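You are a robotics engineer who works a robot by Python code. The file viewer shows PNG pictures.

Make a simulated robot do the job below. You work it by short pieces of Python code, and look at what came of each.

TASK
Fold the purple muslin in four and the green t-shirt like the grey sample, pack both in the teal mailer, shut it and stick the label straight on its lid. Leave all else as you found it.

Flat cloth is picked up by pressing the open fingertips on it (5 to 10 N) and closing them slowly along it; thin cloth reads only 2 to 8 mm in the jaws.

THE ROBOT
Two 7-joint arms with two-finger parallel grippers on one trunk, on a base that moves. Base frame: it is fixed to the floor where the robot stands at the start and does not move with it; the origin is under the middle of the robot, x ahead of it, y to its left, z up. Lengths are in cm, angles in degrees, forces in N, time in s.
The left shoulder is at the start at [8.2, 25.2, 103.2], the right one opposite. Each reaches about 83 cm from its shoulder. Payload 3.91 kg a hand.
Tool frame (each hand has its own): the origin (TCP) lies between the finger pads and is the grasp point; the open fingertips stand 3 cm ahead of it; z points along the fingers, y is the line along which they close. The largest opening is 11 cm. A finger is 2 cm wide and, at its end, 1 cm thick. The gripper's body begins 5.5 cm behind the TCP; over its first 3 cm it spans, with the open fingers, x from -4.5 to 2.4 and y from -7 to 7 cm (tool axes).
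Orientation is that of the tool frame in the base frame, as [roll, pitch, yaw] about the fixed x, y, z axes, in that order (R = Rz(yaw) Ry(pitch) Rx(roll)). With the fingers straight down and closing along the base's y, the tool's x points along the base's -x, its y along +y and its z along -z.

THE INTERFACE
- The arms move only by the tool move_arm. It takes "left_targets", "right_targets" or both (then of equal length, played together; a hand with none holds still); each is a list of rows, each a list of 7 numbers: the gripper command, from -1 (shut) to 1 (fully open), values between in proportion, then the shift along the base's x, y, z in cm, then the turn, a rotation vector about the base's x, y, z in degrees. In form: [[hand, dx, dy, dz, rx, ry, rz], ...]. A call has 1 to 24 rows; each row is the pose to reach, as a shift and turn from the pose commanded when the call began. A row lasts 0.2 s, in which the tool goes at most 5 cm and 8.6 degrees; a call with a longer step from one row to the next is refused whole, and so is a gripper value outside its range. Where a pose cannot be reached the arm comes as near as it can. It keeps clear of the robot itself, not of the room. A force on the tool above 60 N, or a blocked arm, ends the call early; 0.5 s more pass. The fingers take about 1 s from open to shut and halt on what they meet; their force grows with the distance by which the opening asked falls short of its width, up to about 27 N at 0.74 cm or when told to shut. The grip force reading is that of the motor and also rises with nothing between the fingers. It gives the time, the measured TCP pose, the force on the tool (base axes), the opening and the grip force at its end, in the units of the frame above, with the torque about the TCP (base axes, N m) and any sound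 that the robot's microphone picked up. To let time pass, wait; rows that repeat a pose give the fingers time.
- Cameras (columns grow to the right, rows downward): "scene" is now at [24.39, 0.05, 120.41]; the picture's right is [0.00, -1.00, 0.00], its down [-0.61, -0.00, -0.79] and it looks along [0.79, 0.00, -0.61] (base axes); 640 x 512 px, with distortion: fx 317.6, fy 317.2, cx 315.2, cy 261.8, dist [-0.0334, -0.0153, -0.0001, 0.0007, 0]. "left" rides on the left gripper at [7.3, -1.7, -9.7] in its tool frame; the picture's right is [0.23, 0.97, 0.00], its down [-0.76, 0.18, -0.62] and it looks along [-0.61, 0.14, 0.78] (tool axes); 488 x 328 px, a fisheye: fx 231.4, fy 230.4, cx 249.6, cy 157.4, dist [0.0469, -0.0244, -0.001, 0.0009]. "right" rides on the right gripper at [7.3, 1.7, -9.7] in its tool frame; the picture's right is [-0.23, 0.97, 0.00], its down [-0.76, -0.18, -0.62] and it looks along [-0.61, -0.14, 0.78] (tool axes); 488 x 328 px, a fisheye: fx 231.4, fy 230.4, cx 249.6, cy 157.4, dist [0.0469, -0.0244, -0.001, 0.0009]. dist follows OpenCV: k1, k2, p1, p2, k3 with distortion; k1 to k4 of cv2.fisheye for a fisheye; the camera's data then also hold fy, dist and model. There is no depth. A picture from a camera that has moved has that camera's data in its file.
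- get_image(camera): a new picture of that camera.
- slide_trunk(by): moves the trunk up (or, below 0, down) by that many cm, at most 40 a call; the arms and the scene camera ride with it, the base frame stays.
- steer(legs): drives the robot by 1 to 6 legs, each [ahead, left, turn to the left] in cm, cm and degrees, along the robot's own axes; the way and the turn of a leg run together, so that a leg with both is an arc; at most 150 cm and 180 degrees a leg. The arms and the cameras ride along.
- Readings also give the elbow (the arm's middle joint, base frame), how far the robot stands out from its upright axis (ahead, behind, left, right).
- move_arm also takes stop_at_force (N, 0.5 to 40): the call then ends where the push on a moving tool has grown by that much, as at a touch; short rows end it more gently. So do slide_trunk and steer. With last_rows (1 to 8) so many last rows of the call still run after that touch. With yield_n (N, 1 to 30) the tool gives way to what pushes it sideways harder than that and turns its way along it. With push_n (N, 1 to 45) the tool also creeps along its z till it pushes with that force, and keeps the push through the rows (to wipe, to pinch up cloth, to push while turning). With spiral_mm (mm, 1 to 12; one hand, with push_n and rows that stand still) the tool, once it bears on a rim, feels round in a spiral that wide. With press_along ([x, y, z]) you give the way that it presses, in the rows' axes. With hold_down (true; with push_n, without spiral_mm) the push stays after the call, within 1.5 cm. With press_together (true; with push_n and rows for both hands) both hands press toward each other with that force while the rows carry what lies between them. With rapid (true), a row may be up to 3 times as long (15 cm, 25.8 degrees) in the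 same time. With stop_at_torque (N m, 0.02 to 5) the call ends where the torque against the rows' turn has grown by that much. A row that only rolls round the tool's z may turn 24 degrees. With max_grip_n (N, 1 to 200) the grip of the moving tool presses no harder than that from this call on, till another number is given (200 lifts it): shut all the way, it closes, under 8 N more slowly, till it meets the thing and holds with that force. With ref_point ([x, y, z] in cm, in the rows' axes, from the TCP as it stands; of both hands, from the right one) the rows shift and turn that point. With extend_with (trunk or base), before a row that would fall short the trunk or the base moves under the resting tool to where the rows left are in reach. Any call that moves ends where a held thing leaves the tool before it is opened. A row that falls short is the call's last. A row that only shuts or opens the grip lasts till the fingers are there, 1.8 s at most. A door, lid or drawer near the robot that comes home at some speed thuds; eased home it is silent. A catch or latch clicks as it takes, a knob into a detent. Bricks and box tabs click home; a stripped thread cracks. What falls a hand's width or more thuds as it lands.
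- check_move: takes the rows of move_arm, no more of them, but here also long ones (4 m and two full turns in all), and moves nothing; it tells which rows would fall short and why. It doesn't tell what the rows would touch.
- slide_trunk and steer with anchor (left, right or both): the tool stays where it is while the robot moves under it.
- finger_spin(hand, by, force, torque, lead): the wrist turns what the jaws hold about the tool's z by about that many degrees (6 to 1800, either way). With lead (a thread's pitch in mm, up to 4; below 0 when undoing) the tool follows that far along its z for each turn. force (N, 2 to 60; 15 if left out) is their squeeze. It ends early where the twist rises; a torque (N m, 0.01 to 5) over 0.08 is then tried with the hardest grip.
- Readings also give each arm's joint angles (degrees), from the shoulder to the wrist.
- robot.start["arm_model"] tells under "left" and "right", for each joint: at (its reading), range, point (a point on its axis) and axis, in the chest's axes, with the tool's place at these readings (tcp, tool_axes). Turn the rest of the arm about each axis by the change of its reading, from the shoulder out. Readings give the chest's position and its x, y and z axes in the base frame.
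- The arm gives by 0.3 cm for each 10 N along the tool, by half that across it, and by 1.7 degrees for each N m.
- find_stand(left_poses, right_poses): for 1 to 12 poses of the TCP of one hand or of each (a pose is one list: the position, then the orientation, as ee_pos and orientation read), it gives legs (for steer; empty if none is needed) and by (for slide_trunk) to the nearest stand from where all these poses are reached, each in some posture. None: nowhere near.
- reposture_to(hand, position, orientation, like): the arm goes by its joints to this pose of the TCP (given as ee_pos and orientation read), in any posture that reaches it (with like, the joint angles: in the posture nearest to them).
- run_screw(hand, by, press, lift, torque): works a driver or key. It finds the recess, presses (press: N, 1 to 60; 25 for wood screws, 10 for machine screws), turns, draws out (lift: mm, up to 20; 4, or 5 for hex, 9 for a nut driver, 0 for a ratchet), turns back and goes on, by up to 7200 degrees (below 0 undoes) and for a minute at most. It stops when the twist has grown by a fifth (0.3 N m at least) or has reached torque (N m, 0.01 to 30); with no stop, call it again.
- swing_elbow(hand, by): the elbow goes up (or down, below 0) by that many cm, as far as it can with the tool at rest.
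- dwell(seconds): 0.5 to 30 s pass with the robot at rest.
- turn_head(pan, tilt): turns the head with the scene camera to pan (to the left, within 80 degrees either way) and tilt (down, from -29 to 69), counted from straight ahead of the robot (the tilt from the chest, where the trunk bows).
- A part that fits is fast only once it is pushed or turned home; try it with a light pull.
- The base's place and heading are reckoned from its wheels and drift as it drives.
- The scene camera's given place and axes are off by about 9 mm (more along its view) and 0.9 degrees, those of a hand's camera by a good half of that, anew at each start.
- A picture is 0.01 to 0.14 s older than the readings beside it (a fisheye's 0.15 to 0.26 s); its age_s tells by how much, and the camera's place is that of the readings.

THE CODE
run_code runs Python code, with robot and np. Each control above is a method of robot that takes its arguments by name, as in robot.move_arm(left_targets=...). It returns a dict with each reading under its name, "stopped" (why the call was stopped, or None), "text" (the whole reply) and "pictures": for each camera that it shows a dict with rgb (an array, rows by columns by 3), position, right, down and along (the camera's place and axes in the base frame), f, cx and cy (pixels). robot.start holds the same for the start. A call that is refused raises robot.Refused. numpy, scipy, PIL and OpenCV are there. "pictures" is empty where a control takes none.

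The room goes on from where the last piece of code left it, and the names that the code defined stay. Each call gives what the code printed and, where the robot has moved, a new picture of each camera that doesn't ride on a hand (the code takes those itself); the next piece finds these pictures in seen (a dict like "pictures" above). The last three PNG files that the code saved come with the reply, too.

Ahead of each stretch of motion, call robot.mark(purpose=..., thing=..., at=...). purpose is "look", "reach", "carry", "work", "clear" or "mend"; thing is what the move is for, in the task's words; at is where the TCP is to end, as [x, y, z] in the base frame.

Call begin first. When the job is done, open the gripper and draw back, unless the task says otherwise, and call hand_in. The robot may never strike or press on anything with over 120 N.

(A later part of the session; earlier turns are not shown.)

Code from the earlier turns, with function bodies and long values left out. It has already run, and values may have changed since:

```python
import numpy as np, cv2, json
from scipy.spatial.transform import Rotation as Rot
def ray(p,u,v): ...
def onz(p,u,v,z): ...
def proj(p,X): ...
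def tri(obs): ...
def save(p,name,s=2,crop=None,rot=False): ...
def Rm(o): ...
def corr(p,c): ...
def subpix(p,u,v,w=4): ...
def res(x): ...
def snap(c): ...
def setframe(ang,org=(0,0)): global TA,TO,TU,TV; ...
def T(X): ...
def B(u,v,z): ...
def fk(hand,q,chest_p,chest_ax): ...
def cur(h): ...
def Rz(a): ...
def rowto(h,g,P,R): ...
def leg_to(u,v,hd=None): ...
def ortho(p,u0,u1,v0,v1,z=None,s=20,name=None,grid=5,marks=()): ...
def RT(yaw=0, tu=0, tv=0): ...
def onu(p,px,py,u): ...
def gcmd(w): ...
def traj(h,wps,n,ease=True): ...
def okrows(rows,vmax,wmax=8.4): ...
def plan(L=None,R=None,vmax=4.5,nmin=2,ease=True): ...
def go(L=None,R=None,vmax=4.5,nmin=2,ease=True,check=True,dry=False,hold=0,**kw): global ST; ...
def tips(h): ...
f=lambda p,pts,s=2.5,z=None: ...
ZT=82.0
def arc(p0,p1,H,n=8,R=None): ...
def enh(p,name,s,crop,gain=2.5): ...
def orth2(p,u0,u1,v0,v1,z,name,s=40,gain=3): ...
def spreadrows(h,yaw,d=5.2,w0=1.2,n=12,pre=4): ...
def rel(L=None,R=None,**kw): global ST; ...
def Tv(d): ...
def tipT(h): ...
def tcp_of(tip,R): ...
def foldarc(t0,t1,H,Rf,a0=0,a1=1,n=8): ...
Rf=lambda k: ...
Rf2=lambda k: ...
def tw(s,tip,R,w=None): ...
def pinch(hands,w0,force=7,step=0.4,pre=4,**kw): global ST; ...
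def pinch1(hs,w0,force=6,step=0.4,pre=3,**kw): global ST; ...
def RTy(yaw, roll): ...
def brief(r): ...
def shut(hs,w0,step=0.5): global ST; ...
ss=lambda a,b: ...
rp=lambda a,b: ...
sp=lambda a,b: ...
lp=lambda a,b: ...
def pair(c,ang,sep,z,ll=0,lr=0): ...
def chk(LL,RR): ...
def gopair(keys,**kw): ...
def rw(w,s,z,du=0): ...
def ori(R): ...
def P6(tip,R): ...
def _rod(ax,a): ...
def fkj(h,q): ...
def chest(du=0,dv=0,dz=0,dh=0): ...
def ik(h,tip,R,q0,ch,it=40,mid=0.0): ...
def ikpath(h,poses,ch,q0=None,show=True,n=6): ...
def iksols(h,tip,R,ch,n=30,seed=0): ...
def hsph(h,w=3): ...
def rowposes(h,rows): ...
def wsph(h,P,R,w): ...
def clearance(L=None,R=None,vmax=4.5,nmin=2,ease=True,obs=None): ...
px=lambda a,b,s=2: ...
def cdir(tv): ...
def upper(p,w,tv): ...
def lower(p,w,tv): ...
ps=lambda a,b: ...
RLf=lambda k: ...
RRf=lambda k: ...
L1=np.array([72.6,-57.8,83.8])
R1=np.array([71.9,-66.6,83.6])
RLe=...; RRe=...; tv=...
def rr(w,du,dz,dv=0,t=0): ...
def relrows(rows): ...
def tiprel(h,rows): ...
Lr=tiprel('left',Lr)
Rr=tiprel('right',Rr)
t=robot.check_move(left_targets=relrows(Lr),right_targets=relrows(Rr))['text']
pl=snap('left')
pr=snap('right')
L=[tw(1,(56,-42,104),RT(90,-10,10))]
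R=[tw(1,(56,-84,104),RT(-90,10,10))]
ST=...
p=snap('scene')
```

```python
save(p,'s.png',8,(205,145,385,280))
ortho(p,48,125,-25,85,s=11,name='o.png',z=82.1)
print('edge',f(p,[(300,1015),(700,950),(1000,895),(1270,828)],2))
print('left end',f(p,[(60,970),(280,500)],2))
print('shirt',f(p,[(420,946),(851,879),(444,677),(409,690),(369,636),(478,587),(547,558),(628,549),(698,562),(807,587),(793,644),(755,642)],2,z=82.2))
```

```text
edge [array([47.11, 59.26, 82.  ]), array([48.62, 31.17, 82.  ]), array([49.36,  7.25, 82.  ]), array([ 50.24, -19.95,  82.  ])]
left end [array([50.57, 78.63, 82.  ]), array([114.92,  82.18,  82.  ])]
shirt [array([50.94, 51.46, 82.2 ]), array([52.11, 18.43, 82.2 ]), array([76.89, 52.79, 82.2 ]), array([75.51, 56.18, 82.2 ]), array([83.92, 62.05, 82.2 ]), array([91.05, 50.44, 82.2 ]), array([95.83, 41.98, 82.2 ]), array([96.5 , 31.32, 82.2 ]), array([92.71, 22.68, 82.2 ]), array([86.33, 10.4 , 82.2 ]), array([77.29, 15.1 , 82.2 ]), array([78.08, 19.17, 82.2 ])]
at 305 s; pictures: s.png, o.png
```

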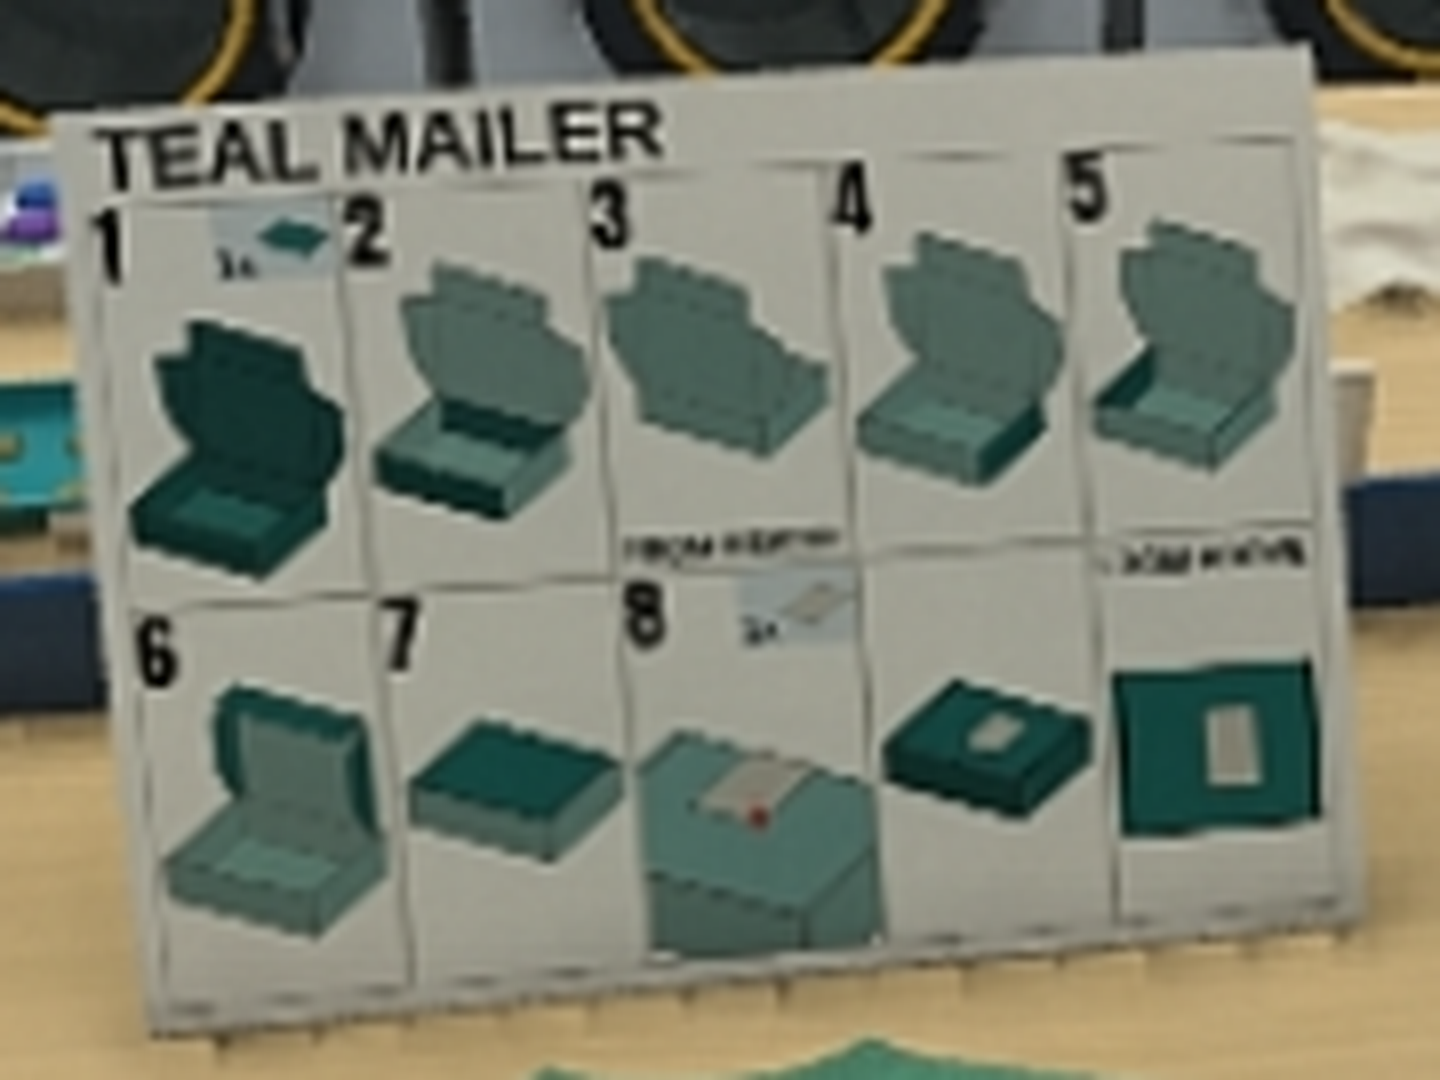

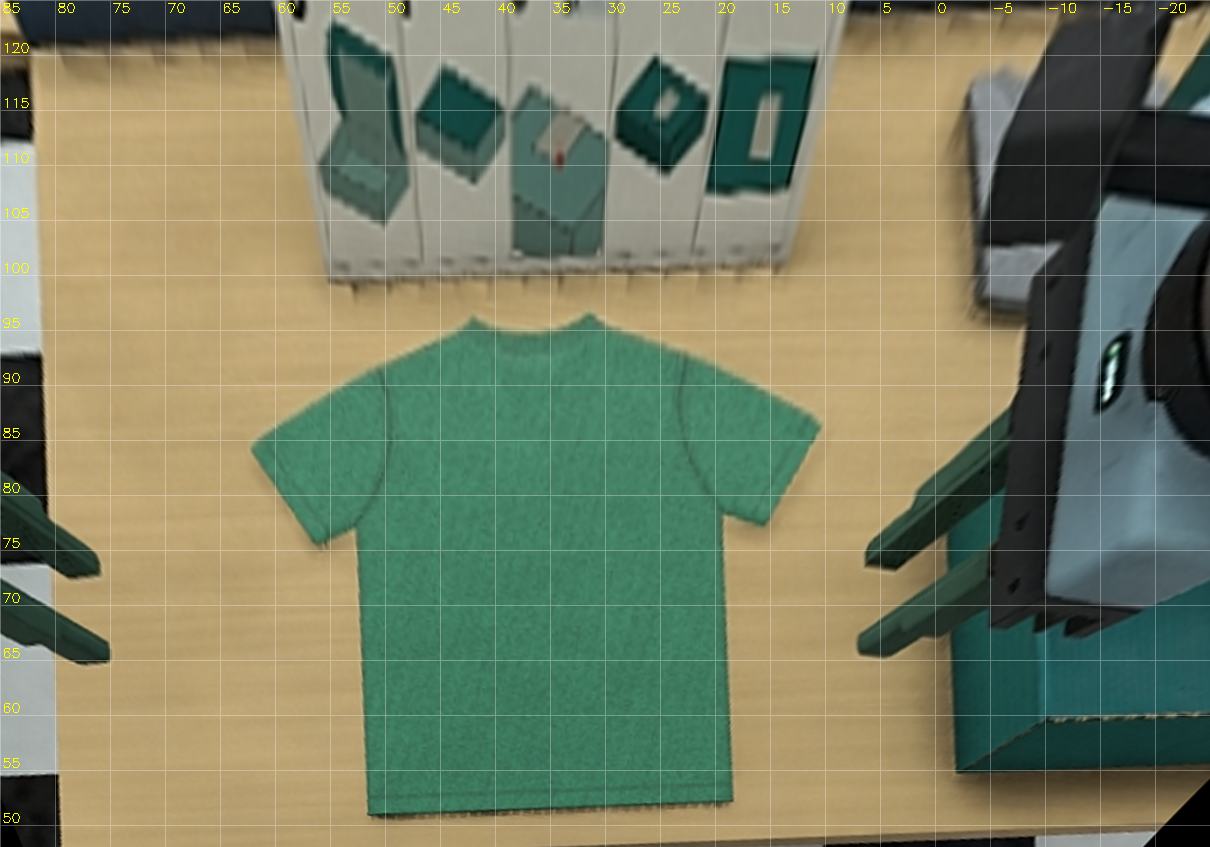

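```python
def table_edge(p,v0,v1,uc,s=20):
    im=ortho(p,uc-5,uc+5,v0,v1,z=ZT,s=s,grid=0).astype(float); g=cv2.GaussianBlur(im,(0,0),2)[...,0]
    pts=[]
    for x in range(10,g.shape[1]-10,20):
        c=g[:,x-8:x+8].mean(1); d=c[:-6]-c[6:]; y=np.argmax(d)+3
        if d.max()>20 and c[max(y-12,0)]>140: pts.append((uc+5-(y+.5)/s,v1-(x+.5)/s))
    pts=np.array(pts); keep=np.ones(len(pts),bool)
    for _ in range(4):
        k=np.polyfit(pts[keep,1],pts[keep,0],1); r=pts[:,0]-np.polyval(k,pts[:,1]); keep=np.abs(r)<max(0.15,2*np.median(np.abs(r)))
    return k,keep.sum(),len(pts)
k,n1,n2=table_edge(p,-15,55,48.5); print(k,n1,n2,np.degrees(np.arctan(-k[0])))
def refit(k,anchor_old,v_new):
    "k: edge line u=k0*v+k1 in the old frame; anchor_old (u,v) gets v=v_new"
    A=B(anchor_old[0],anchor_old[1],0); E=B(np.polyval(k,anchor_old[1]),anchor_old[1],0)
    ang=TA+np.degrees(np.arctan(-k[0])); a=np.radians(ang); U=np.array([np.cos(a),np.sin(a),0]);V=np.array([-np.sin(a),np.cos(a),0])
    O=(E@U-51.5)*U+(A@V-v_new)*V; setframe(ang,O[:2]); print('frame',TA,TO)
refit(k,(51.5,34.95),33.4)
brief(ST)
names=['hemL','hemR','pitL','cuffL_lo','cuffL_hi','shL','neckL','neckR','shR','cuffR_hi','cuffR_lo','pitR']
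SH=dict(zip(names,f(p,[(420,946),(851,879),(444,677),(409,690),(369,636),(478,587),(547,558),(628,549),(698,562),(807,587),(793,644),(755,642)],2,z=82.2))); print(SH)
print('card',f(p,[(447,548),(750,522)],2),'box',f(p,[(1066,812)],2),'sample',f(p,[(824,460),(880,528)],2))
```

```text
[-0.04 49.37] 44 46 2.21679366423634
frame 17.85985699615035 [-1.92 -1.11  0.  ]
l tip [ 57.29  58.93 104.08] ori [-169.6, -10.0, -75.6] F [0.13 0.06 0.1 ] M [ 0.    0.01 -0.01] w 3.0 gf 0.1 q7 -21.5 elb [ 43.  89. 112.]
r tip [ 55.8   16.97 104.03] ori [169.9, -9.8, 107.5] F [-0.15 -0.48 -0.1 ] M [ 0.06 -0.02 -0.01] w 3.03 gf 0.1 q7 -20.7 elb [ 38. -13. 118.]
t 305.4 base [13.63 38.57] 17.2 stopped None []
{'hemL': array([55.05, 49.92, 82.2 ]), 'hemR': array([54.95, 16.87, 82.2 ]), 'pitL': array([81.04, 50.25, 82.2 ]), 'cuffL_lo': array([79.8 , 53.69, 82.2 ]), 'cuffL_hi': array([88.42, 59.22, 82.2 ]), 'shL': array([95.1 , 47.35, 82.2 ]), 'neckL': array([99.55, 38.71, 82.2 ]), 'neckR': array([99.8 , 28.03, 82.2 ]), 'shR': array([95.69, 19.55, 82.2 ]), 'cuffR_hi': array([88.83,  7.52, 82.2 ]), 'cuffR_lo': array([79.98, 12.56, 82.2 ]), 'pitR': array([80.93, 16.6 , 82.2 ])}
card [array([104.04,  51.88,  82.  ]), array([103.52,  10.19,  82.  ])] box [array([57.08, -4.05, 82.  ])] sample [array([118.58,  -6.98,  82.  ]), array([99.29, -7.22, 82.  ])]
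at 305 s; pictures: none, as the robot has not moved
```

```python
print(robot.start['stands out'], robot.start['trunk travel left (down, up)'],ST['trunk travel left (down, up)'],ST['chest position'],T(ST['chest position']),ST['chest axes'])
pl=snap('left'); save(pl,'l.png',2); pr=snap('right'); save(pr,'r.png',2)
```

```text
[49.0, 32.0, 50.0, 54.0] [-29.3, 22.1] [-41.1, 10.3] [3.11, 41.57, 115.74] [ 17.87  39.08 115.74] [[0.861, 0.2673, -0.4326], [-0.2965, 0.955, 0.0], [0.4131, 0.1283, 0.9016]]
at 305 s; pictures: l.png, r.png
```

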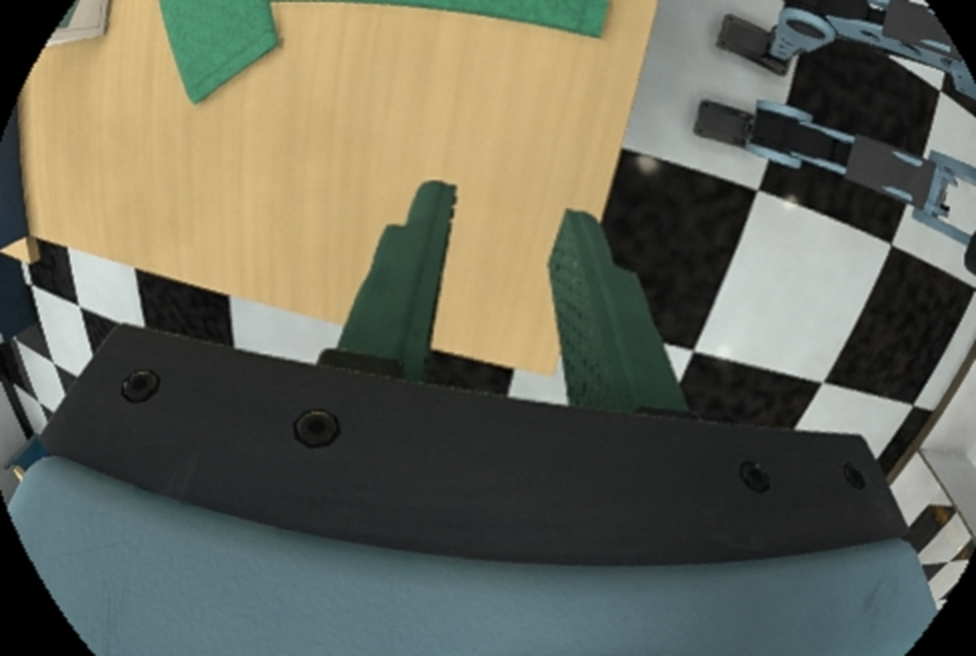

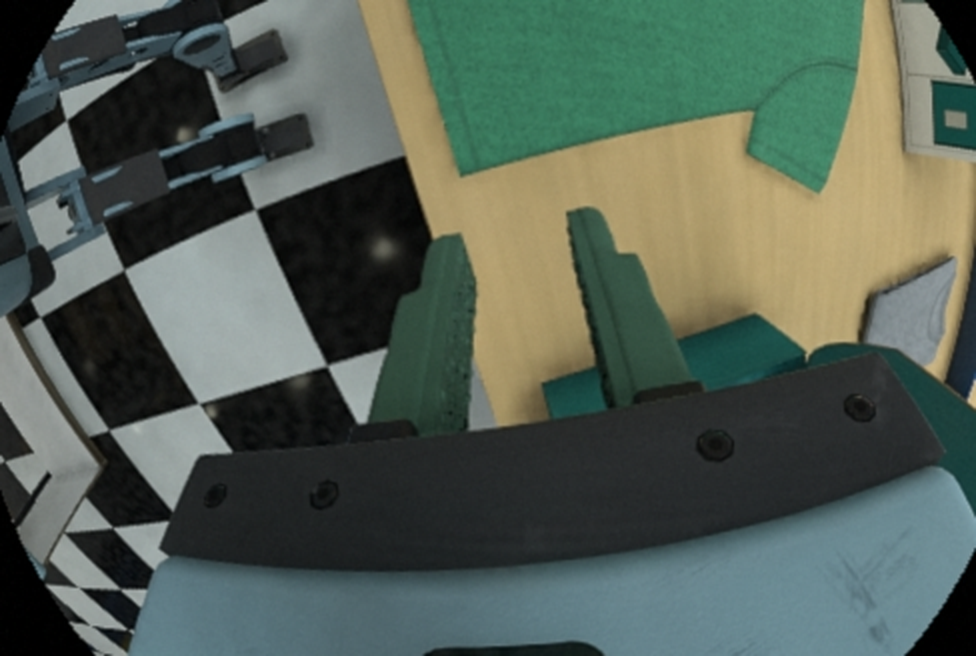

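```python
save(pr,'r.png',12,(415,115,488,200))
ortho(pr,92,126,-32,2,s=25,name='or.png',z=83.5)
save(p,'s.png',12,(400,215,500,275))
```

```text
at 305 s; pictures: r.png, or.png, s.png
```

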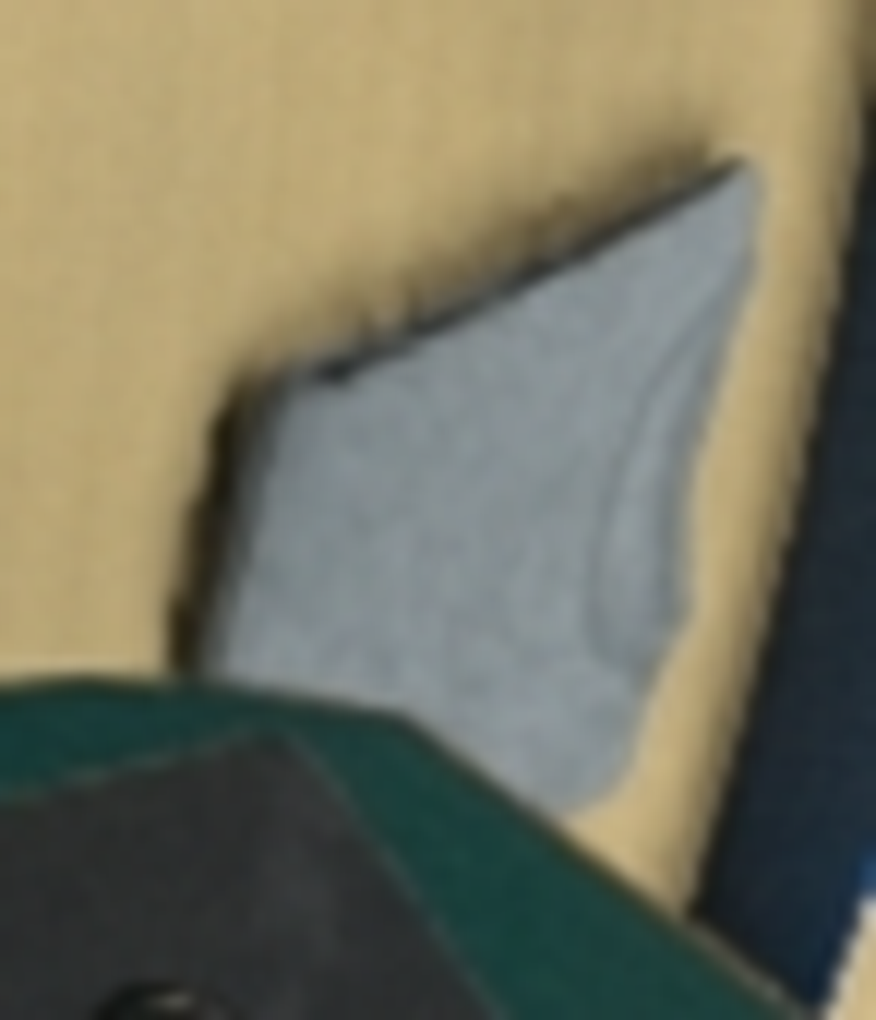

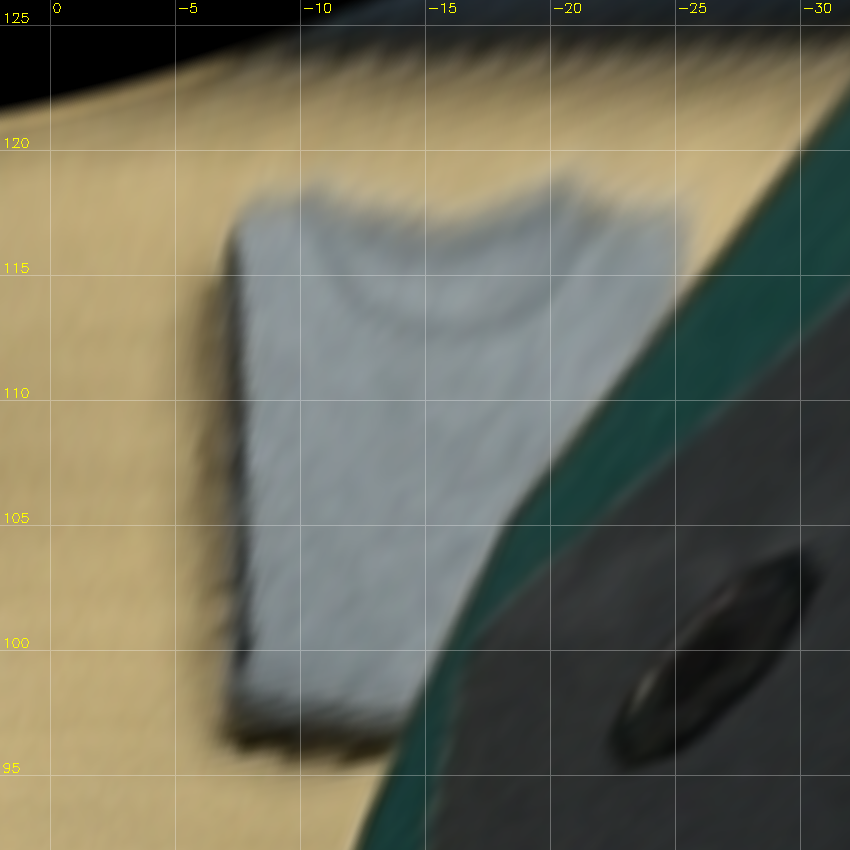

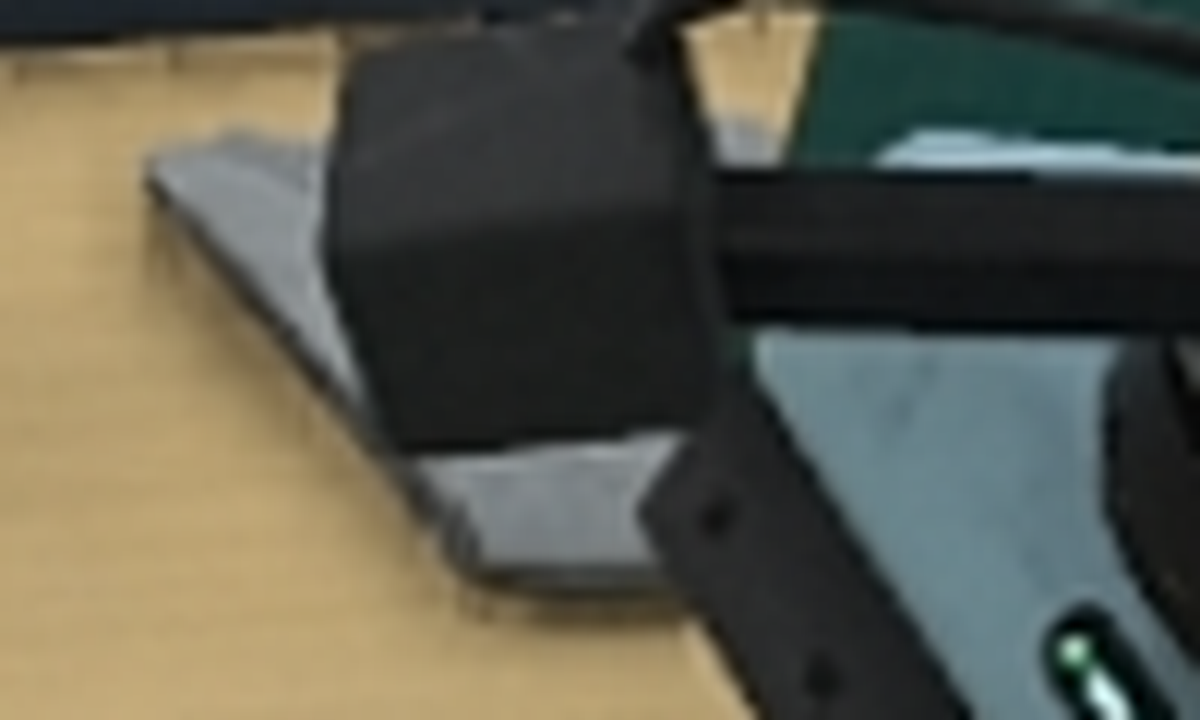

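```python
S=lambda a,b:(400+(a-6)/12,215+(b-6)/12); Q=lambda a,b:(415+(a-6)/12,115+(b-6)/12)
for n,a,b in(('nearL',(478,565),(275,390)),('farL',(150,165),(750,160)),('neckL',(228,130),(757,245)),('neckR',(735,120),(692,610))):
    X,e=tri([(p,*S(*a)),(pr,*Q(*b))]); print(n,T(X),e)
for z in(83.5,84,84.5): print(z,[T(onz(pr,*Q(*a),z)).round(1)[:2] for a in((275,390),(225,670),(750,160),(757,245),(692,610),(625,790),(570,815))])
print(f(pl,[(601,36),(277,44),(196,103),(655,3),(600,230),(555,372)],2,z=82.1)); print(f(pr,[(463,176),(752,111),(748,153),(821,193),(362,5),(405,160),(495,420)],2,z=82.1))
```

```text
nearL [-73.73 109.46 217.35] [0.46, 0.46]
farL [124.88 -10.67  78.95] [0.42, 0.42]
neckL [126.16 -13.54  79.06] [0.32, 0.32]
neckR [ 86.11   0.22 101.37] [1.1, 1.1]
83.5 [array([97.9, -7.5]), array([ 97.7, -14.2]), array([117. ,  -7.3]), array([118.2,  -9.8]), array([118.9, -20.4]), array([117.7, -25.7]), array([114.8, -25.3])]
84 [array([97.2, -7.1]), array([ 97.1, -13.6]), array([116.1,  -6.9]), array([117.2,  -9.3]), array([117.9, -19.8]), array([116.7, -25. ]), array([114. , -24.6])]
84.5 [array([96.6, -6.6]), array([ 96.4, -13.1]), array([115.2,  -6.4]), array([116.3,  -8.9]), array([117. , -19.2]), array([115.8, -24.3]), array([113.1, -23.9])]
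[array([54.65, 49.89, 82.1 ]), array([79.7 , 53.79, 82.1 ]), array([88.35, 59.27, 82.1 ]), array([51.48, 46.39, 82.1 ]), array([51.18, 64.04, 82.1 ]), array([51.34, 77.61, 82.1 ])]
[array([54.98, 16.  , 82.1 ]), array([80.66, 15.73, 82.1 ]), array([79.71, 12.05, 82.1 ]), array([88.79,  6.45, 82.1 ]), array([51.65, 30.62, 82.1 ]), array([51.2 , 18.49, 82.1 ]), array([51.13, -7.25, 82.1 ])]
at 305 s; pictures: none, as the robot has not moved
```

```python
x,y,hd=ST['robot x, y, heading']; b=T([x,y,0]); print(b,hd,TA)
for bu,bv,dz in((31.5,37,0),(30,38,0)):
    ch=chest(bu-b[0],bv-b[1],dz,TA-hd); print('stand',bu,bv,dz)
    ql,_=ikpath('left',[((75,56,100),RT(50)),((87.4,55.3,90),RT(0)),((87.4,55.3,82.4),RT(0)),((87.4,42,93),RT(0,5)),((87.4,30.5,83.3),RT(0,10)),((87.4,25,84),RT(0,0))],ch)
    qr,_=ikpath('right',[((62,30,100),RT(-130)),((56.6,47.2,90),RT(-180)),((56.6,47.2,82.2),RT(-180)),((56.6,42,86),RT(-180,15)),((56.6,38.5,83.3),RT(-180,35)),((56.6,33,84),RT(-180,35))],ch)
```

```text
[13.63 38.57  0.  ] 17.2 17.85985699615035
stand 31.5 37 0
  l [ 75  56 100] [105.  41. -64. 117. -89. 111. -56.] err 0.0 elb [ 64.  83. 111.]
  l [87. 55. 90.] [ 101.   32.  -73.   87. -103.   99. -127.] err 0.0 elb [ 67.  78. 108.]
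  l [87. 55. 82.] [  95.   31.  -76.   84. -108.   91. -129.] err 0.0 elb [ 66.  77. 105.]
  l [87. 42. 93.] [ 106.   10.  -75.   74. -105.  104. -119.] err 0.0 elb [ 71.  65. 110.]
  l [87. 30. 83.] [ 102.  -17.  -83.   39. -112.   95. -125.] err 0.0 elb [ 68.  50. 108.]
  l [87. 25. 84.] [ 105.  -21.  -90.   33.  -99.   84. -126.] err 0.1 elb [ 67.  48. 110.]
  r [ 62  30 100] [127.  27. -86. 133. -76.  90.  56.] err 0.0 elb [ 68.  -0. 121.]
  r [57. 47. 90.] [121.  -8. -98. 114. -89.  79. 122.] err 0.0 elb [ 70.  20. 118.]
  r [57. 47. 82.] [ 114.  -10. -108.  111.  -98.   74.  122.] err 0.0 elb [ 70.  21. 113.]
  r [57. 42. 86.] [ 116.    9. -106.  132. -110.   65.  127.] err 0.0 elb [ 71.  10. 114.]
  r [57. 38. 83.] [ 105.   31. -114.  141. -137.   49.  124.] err 0.0 elb [ 67.  -2. 108.]
  r [57. 33. 84.] [ 111.   42. -119.  142. -127.   39.  109.] err 1.8 elb [ 64.  -8. 111.]
stand 30 38 0
  l [ 75  56 100] [105.  39. -65. 113. -90. 110. -58.] err 0.0 elb [ 63.  83. 111.]
  l [87. 55. 90.] [ 102.   29.  -74.   82. -103.   98. -129.] err 0.0 elb [ 66.  77. 108.]
  l [87. 55. 82.] [  96.   28.  -77.   79. -108.   90. -131.] err 0.0 elb [ 65.  77. 105.]
  l [87. 42. 93.] [ 108.    7.  -76.   67. -105.  103. -122.] err 0.0 elb [ 69.  65. 111.]
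  l [87. 30. 83.] [ 105.  -21.  -90.   30. -105.   90. -129.] err 0.5 elb [ 65.  49. 109.]
  l [87. 25. 84.] [ 106.  -21.  -90.   32.  -98.   81. -127.] err 1.3 elb [ 66.  49. 110.]
  r [ 62  30 100] [127.  30. -86. 132. -76.  91.  53.] err 0.0 elb [ 66.  -1. 121.]
  r [57. 47. 90.] [120.  -5. -98. 115. -89.  80. 119.] err 0.0 elb [ 69.  19. 117.]
  r [57. 47. 82.] [ 113.   -7. -108.  112.  -99.   75.  120.] err 0.0 elb [ 69.  20. 113.]
  r [57. 42. 86.] [ 115.   13. -106.  132. -109.   66.  123.] err 0.0 elb [ 69.   9. 114.]
  r [57. 38. 83.] [ 104.   35. -112.  140. -133.   47.  117.] err 0.0 elb [ 64.  -3. 108.]
  r [57. 33. 84.] [ 109.   46. -116.  142. -124.   40.  104.] err 1.1 elb [ 61.  -9. 111.]
at 305 s; pictures: none, as the robot has not moved
```

```python
OBS={'box':((56.5,-33.7,82),(80,-4.0,90.6)),'lid':((78.5,-39.5,90),(81,2.8,121)),'card':((103.5,10,82),(120,52,108))}
off=np.array([30.5-b[0],35.5-b[1],0])
L=[tw(1,np.array([86.5,55.3,91])-off,RT(0),3.4)]; R=[tw(0.5,(49,33,97),RT(-135,5,5)),tw(1,np.array([56.6,47.0,91])-off,RT(-180),3.3)]
clearance(L,R)
robot.mark(purpose='reach',thing='green t-shirt',at=list(map(float,B(87.4,55.3,85.3))))
if go(L,R):
    ST=robot.steer(legs=[leg_to(30.5,35.5,TA)]); brief(ST)
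pl=snap('left'); save(pl,'l.png',2); pr=snap('right'); save(pr,'r.png',2)
p=snap('scene'); save(p,'s.png',2)
```

```text
n 17 hand-hand [25. 24. 23. 21. 20. 18. 16. 14. 12. 11. 10. 10. 10. 10. 11. 11. 12.] {}
rows 17
l tip [69.67 58.38 91.01] ori [-179.9, -0.1, -162.2] F [-0.03  0.22 -0.2 ] M [-0.03 -0.01 -0.02] w 3.29 gf 0.1 q7 -128.5 elb [ 49.  80. 109.]
r tip [39.73 50.07 90.99] ori [-179.9, 0.0, 17.9] F [-0.91 -0.55  0.  ] M [ 0.07 -0.11 -0.01] w 3.33 gf 0.0 q7 118.8 elb [ 52.  22. 115.]
t 309.3 base [13.63 38.57] 17.2 stopped None []
l tip [86.68 56.21 91.04] ori [-179.9, -0.1, -161.1] F [-0.03 -0.1   0.  ] M [ 0.01 -0.01 -0.01] w 3.29 gf 0.0 q7 -128.4 elb [ 65.  78. 109.]
r tip [56.92 47.38 91.03] ori [-179.9, -0.1, 18.9] F [-0.66 -0.42  0.1 ] M [ 0.06 -0.08 -0.01] w 3.33 gf 0.0 q7 118.8 elb [ 70.  19. 115.]
t 311.3 base [30.76 35.73] 18.7 stopped None []
at 311 s; pictures: scene, l.png, r.png, s.png
```

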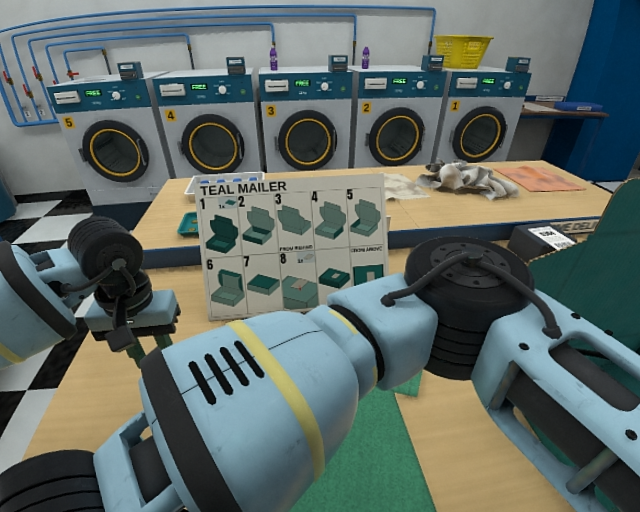

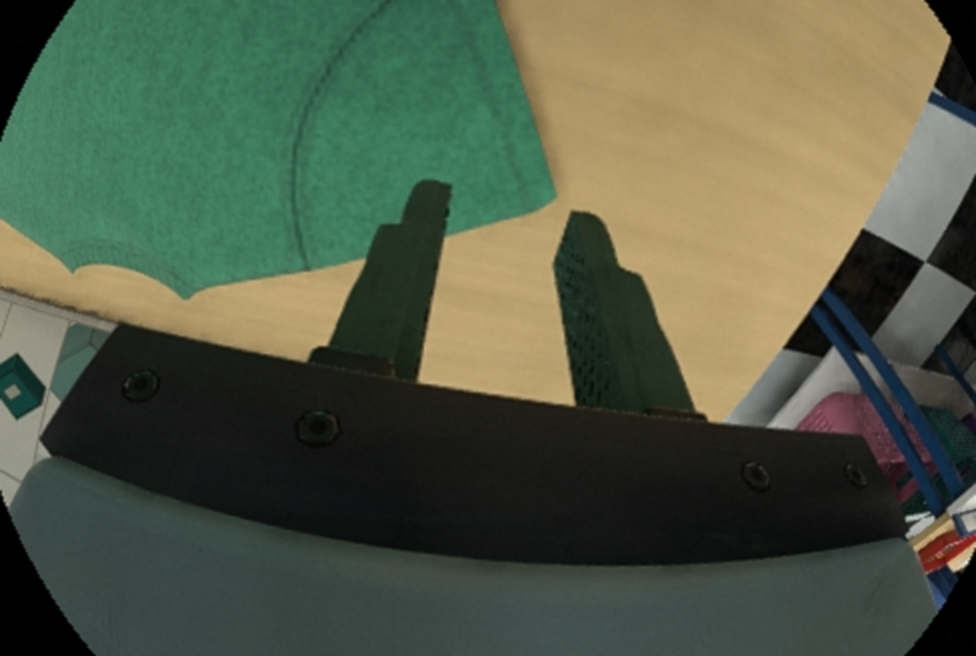

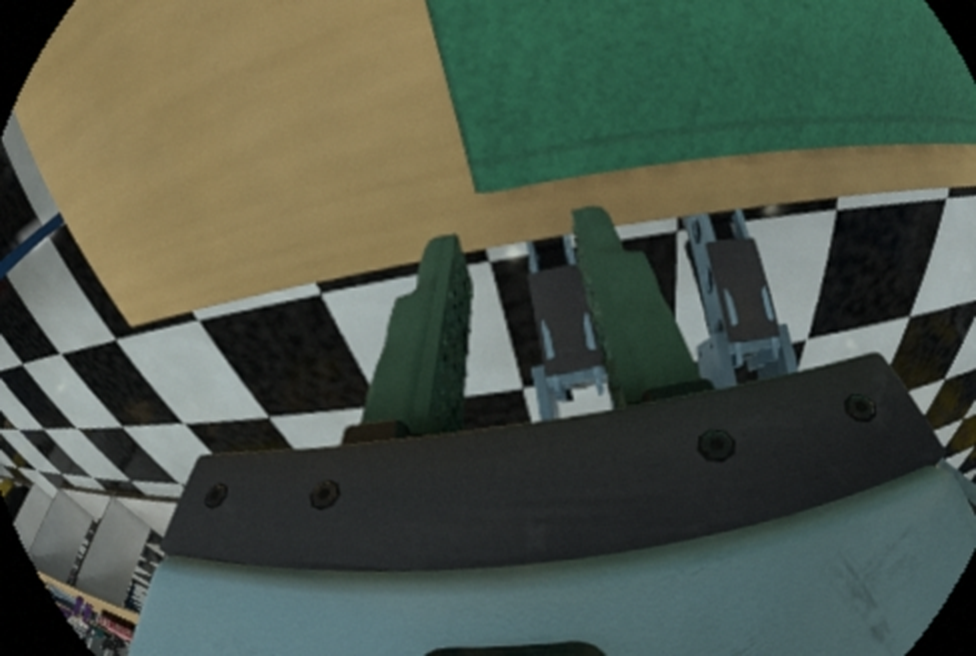

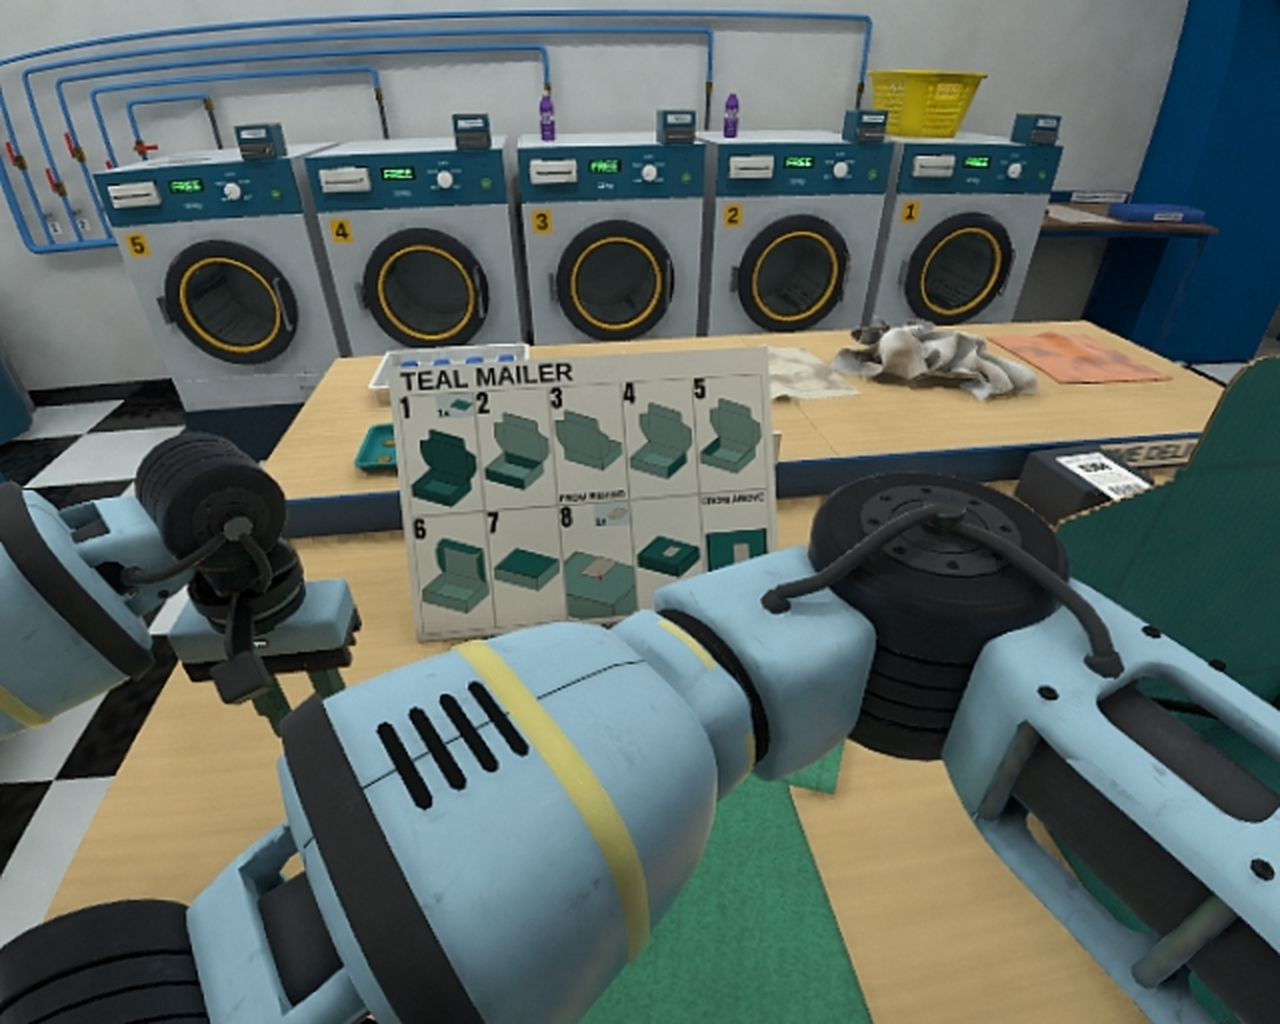

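```python
a=f(pl,[(557,196),(497,0),(187,298),(74,272),(309,269)],2,z=82.3); print(a)
c=f(pr,[(477,193),(427,0),(700,157),(970,145)],2,z=82.2); print(c); print(f(pr,[(132,326),(470,252),(830,197)],2))
```

```text
[array([88.82, 59.48, 82.3 ]), array([80.72, 54.48, 82.3 ]), array([100.11,  38.87,  82.3 ]), array([100.12,  28.34,  82.3 ]), array([96.02, 47.53, 82.3 ])]
[array([55.46, 49.48, 82.2 ]), array([64.86, 49.46, 82.2 ]), array([55.45, 38.29, 82.2 ]), array([55.2 , 17.38, 82.2 ])]
[array([52.34, 76.93, 82.  ]), array([52.15, 50.66, 82.  ]), array([52.14, 29.76, 82.  ])]
at 311 s; pictures: none, as the robot has not moved
```

```python
L=[tw(0.6,(87.9,55.85,85),RT(0)),tw(1,(88.0,55.8,82.75),RT(0),3.3)]; R=[tw(0.6,(56.7,47.05,85),RT(-180)),tw(1,(56.7,47.05,82.55),RT(-180),3.3)]
go(L,R,vmax=2.5)
robot.mark(purpose='work',thing='green t-shirt',at=list(map(float,B(88,55.8,85.3))))
pinch(['left','right'],3.3,force=7,step=0.4,pre=4)
pl=snap('left'); save(pl,'l.png',2); pr=snap('right'); save(pr,'r.png',2)
```

```text
rows 6
l tip [88.08 55.79 82.73] ori [-179.9, -0.1, -162.1] F [ 0.03  0.1  -0.1 ] M [-0.01  0.   -0.01] w 3.29 gf 0.1 q7 -133.0 elb [ 65.  76. 105.]
r tip [56.77 47.07 82.51] ori [180.0, -0.1, 17.8] F [-0.85 -0.36  0.2 ] M [ 0.05 -0.11  0.  ] w 3.22 gf 0.1 q7 119.8 elb [ 69.  19. 110.]
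t 313.1 base [30.78 35.72] 18.7 stopped None []
l tip [88.12 55.74 82.53] ori [-179.8, 0.3, -162.2] F [-0.69 -0.2   6.8 ] M [ 0.02  0.04 -0.01] w 0.3 gf 26.9 q7 -133.2 elb [ 65.  76. 105.]
r tip [56.71 47.   82.17] ori [179.9, -0.1, 17.9] F [-0.78 -1.11  7.2 ] M [ 0.01 -0.01 -0.01] w 0.41 gf 26.9 q7 119.6 elb [ 69.  19. 110.]
t 317.5 base [30.78 35.72] 18.7 stopped None []
at 318 s; pictures: scene, l.png, r.png
```

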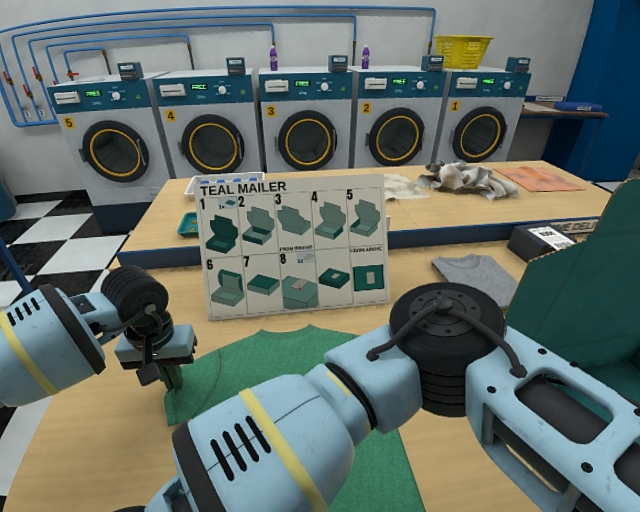

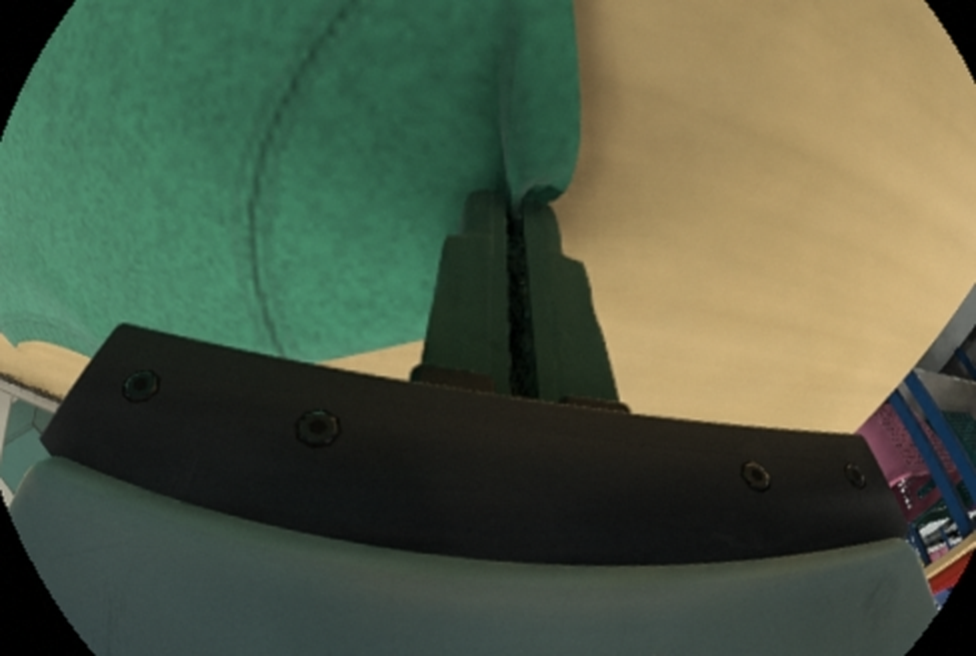

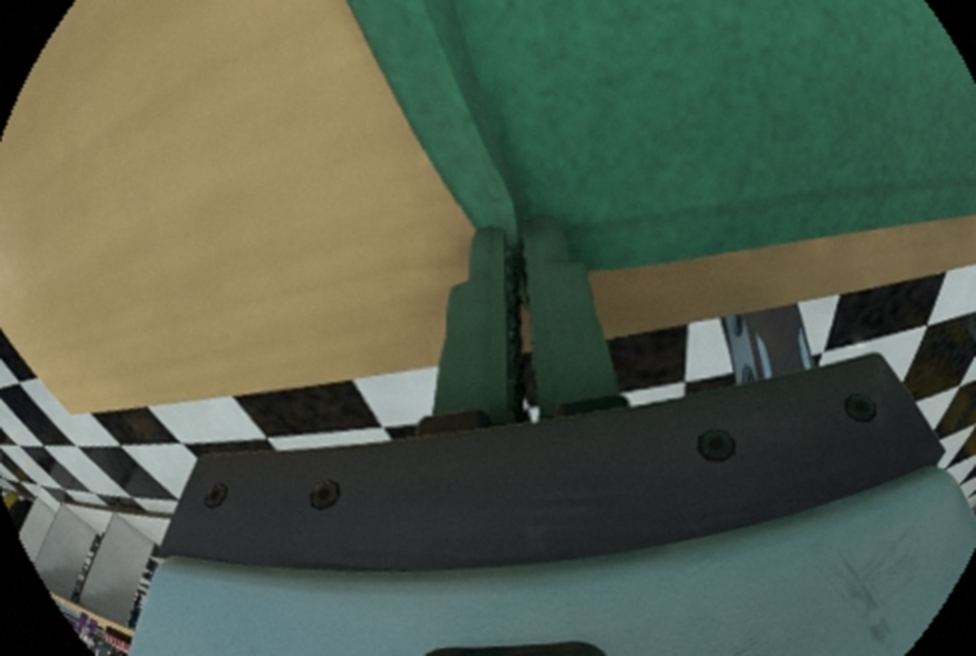

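```python
p2=snap('scene'); save(p2,'s.png',12,(425,245,530,320))
ortho(p2,92,126,-32,2,s=25,name='o.png',z=84)
ortho(p2,55,105,5,65,s=16,name='o2.png',z=82.2)
print(f(pl,[(20,345),(290,360),(578,0),(568,190)],2,z=82.3)); print(f(pr,[(345,0),(592,271),(970,217)],2,z=82.3))
```

```text
[array([99.76, 30.3 , 82.3 ]), array([95.57, 48.89, 82.3 ]), array([81.6 , 56.03, 82.3 ]), array([86.65, 57.24, 82.3 ])]
[array([64.96, 49.66, 82.3 ]), array([55.56, 44.97, 82.3 ]), array([55.12, 28.12, 82.3 ])]
at 318 s; pictures: s.png, o.png, o2.png
```

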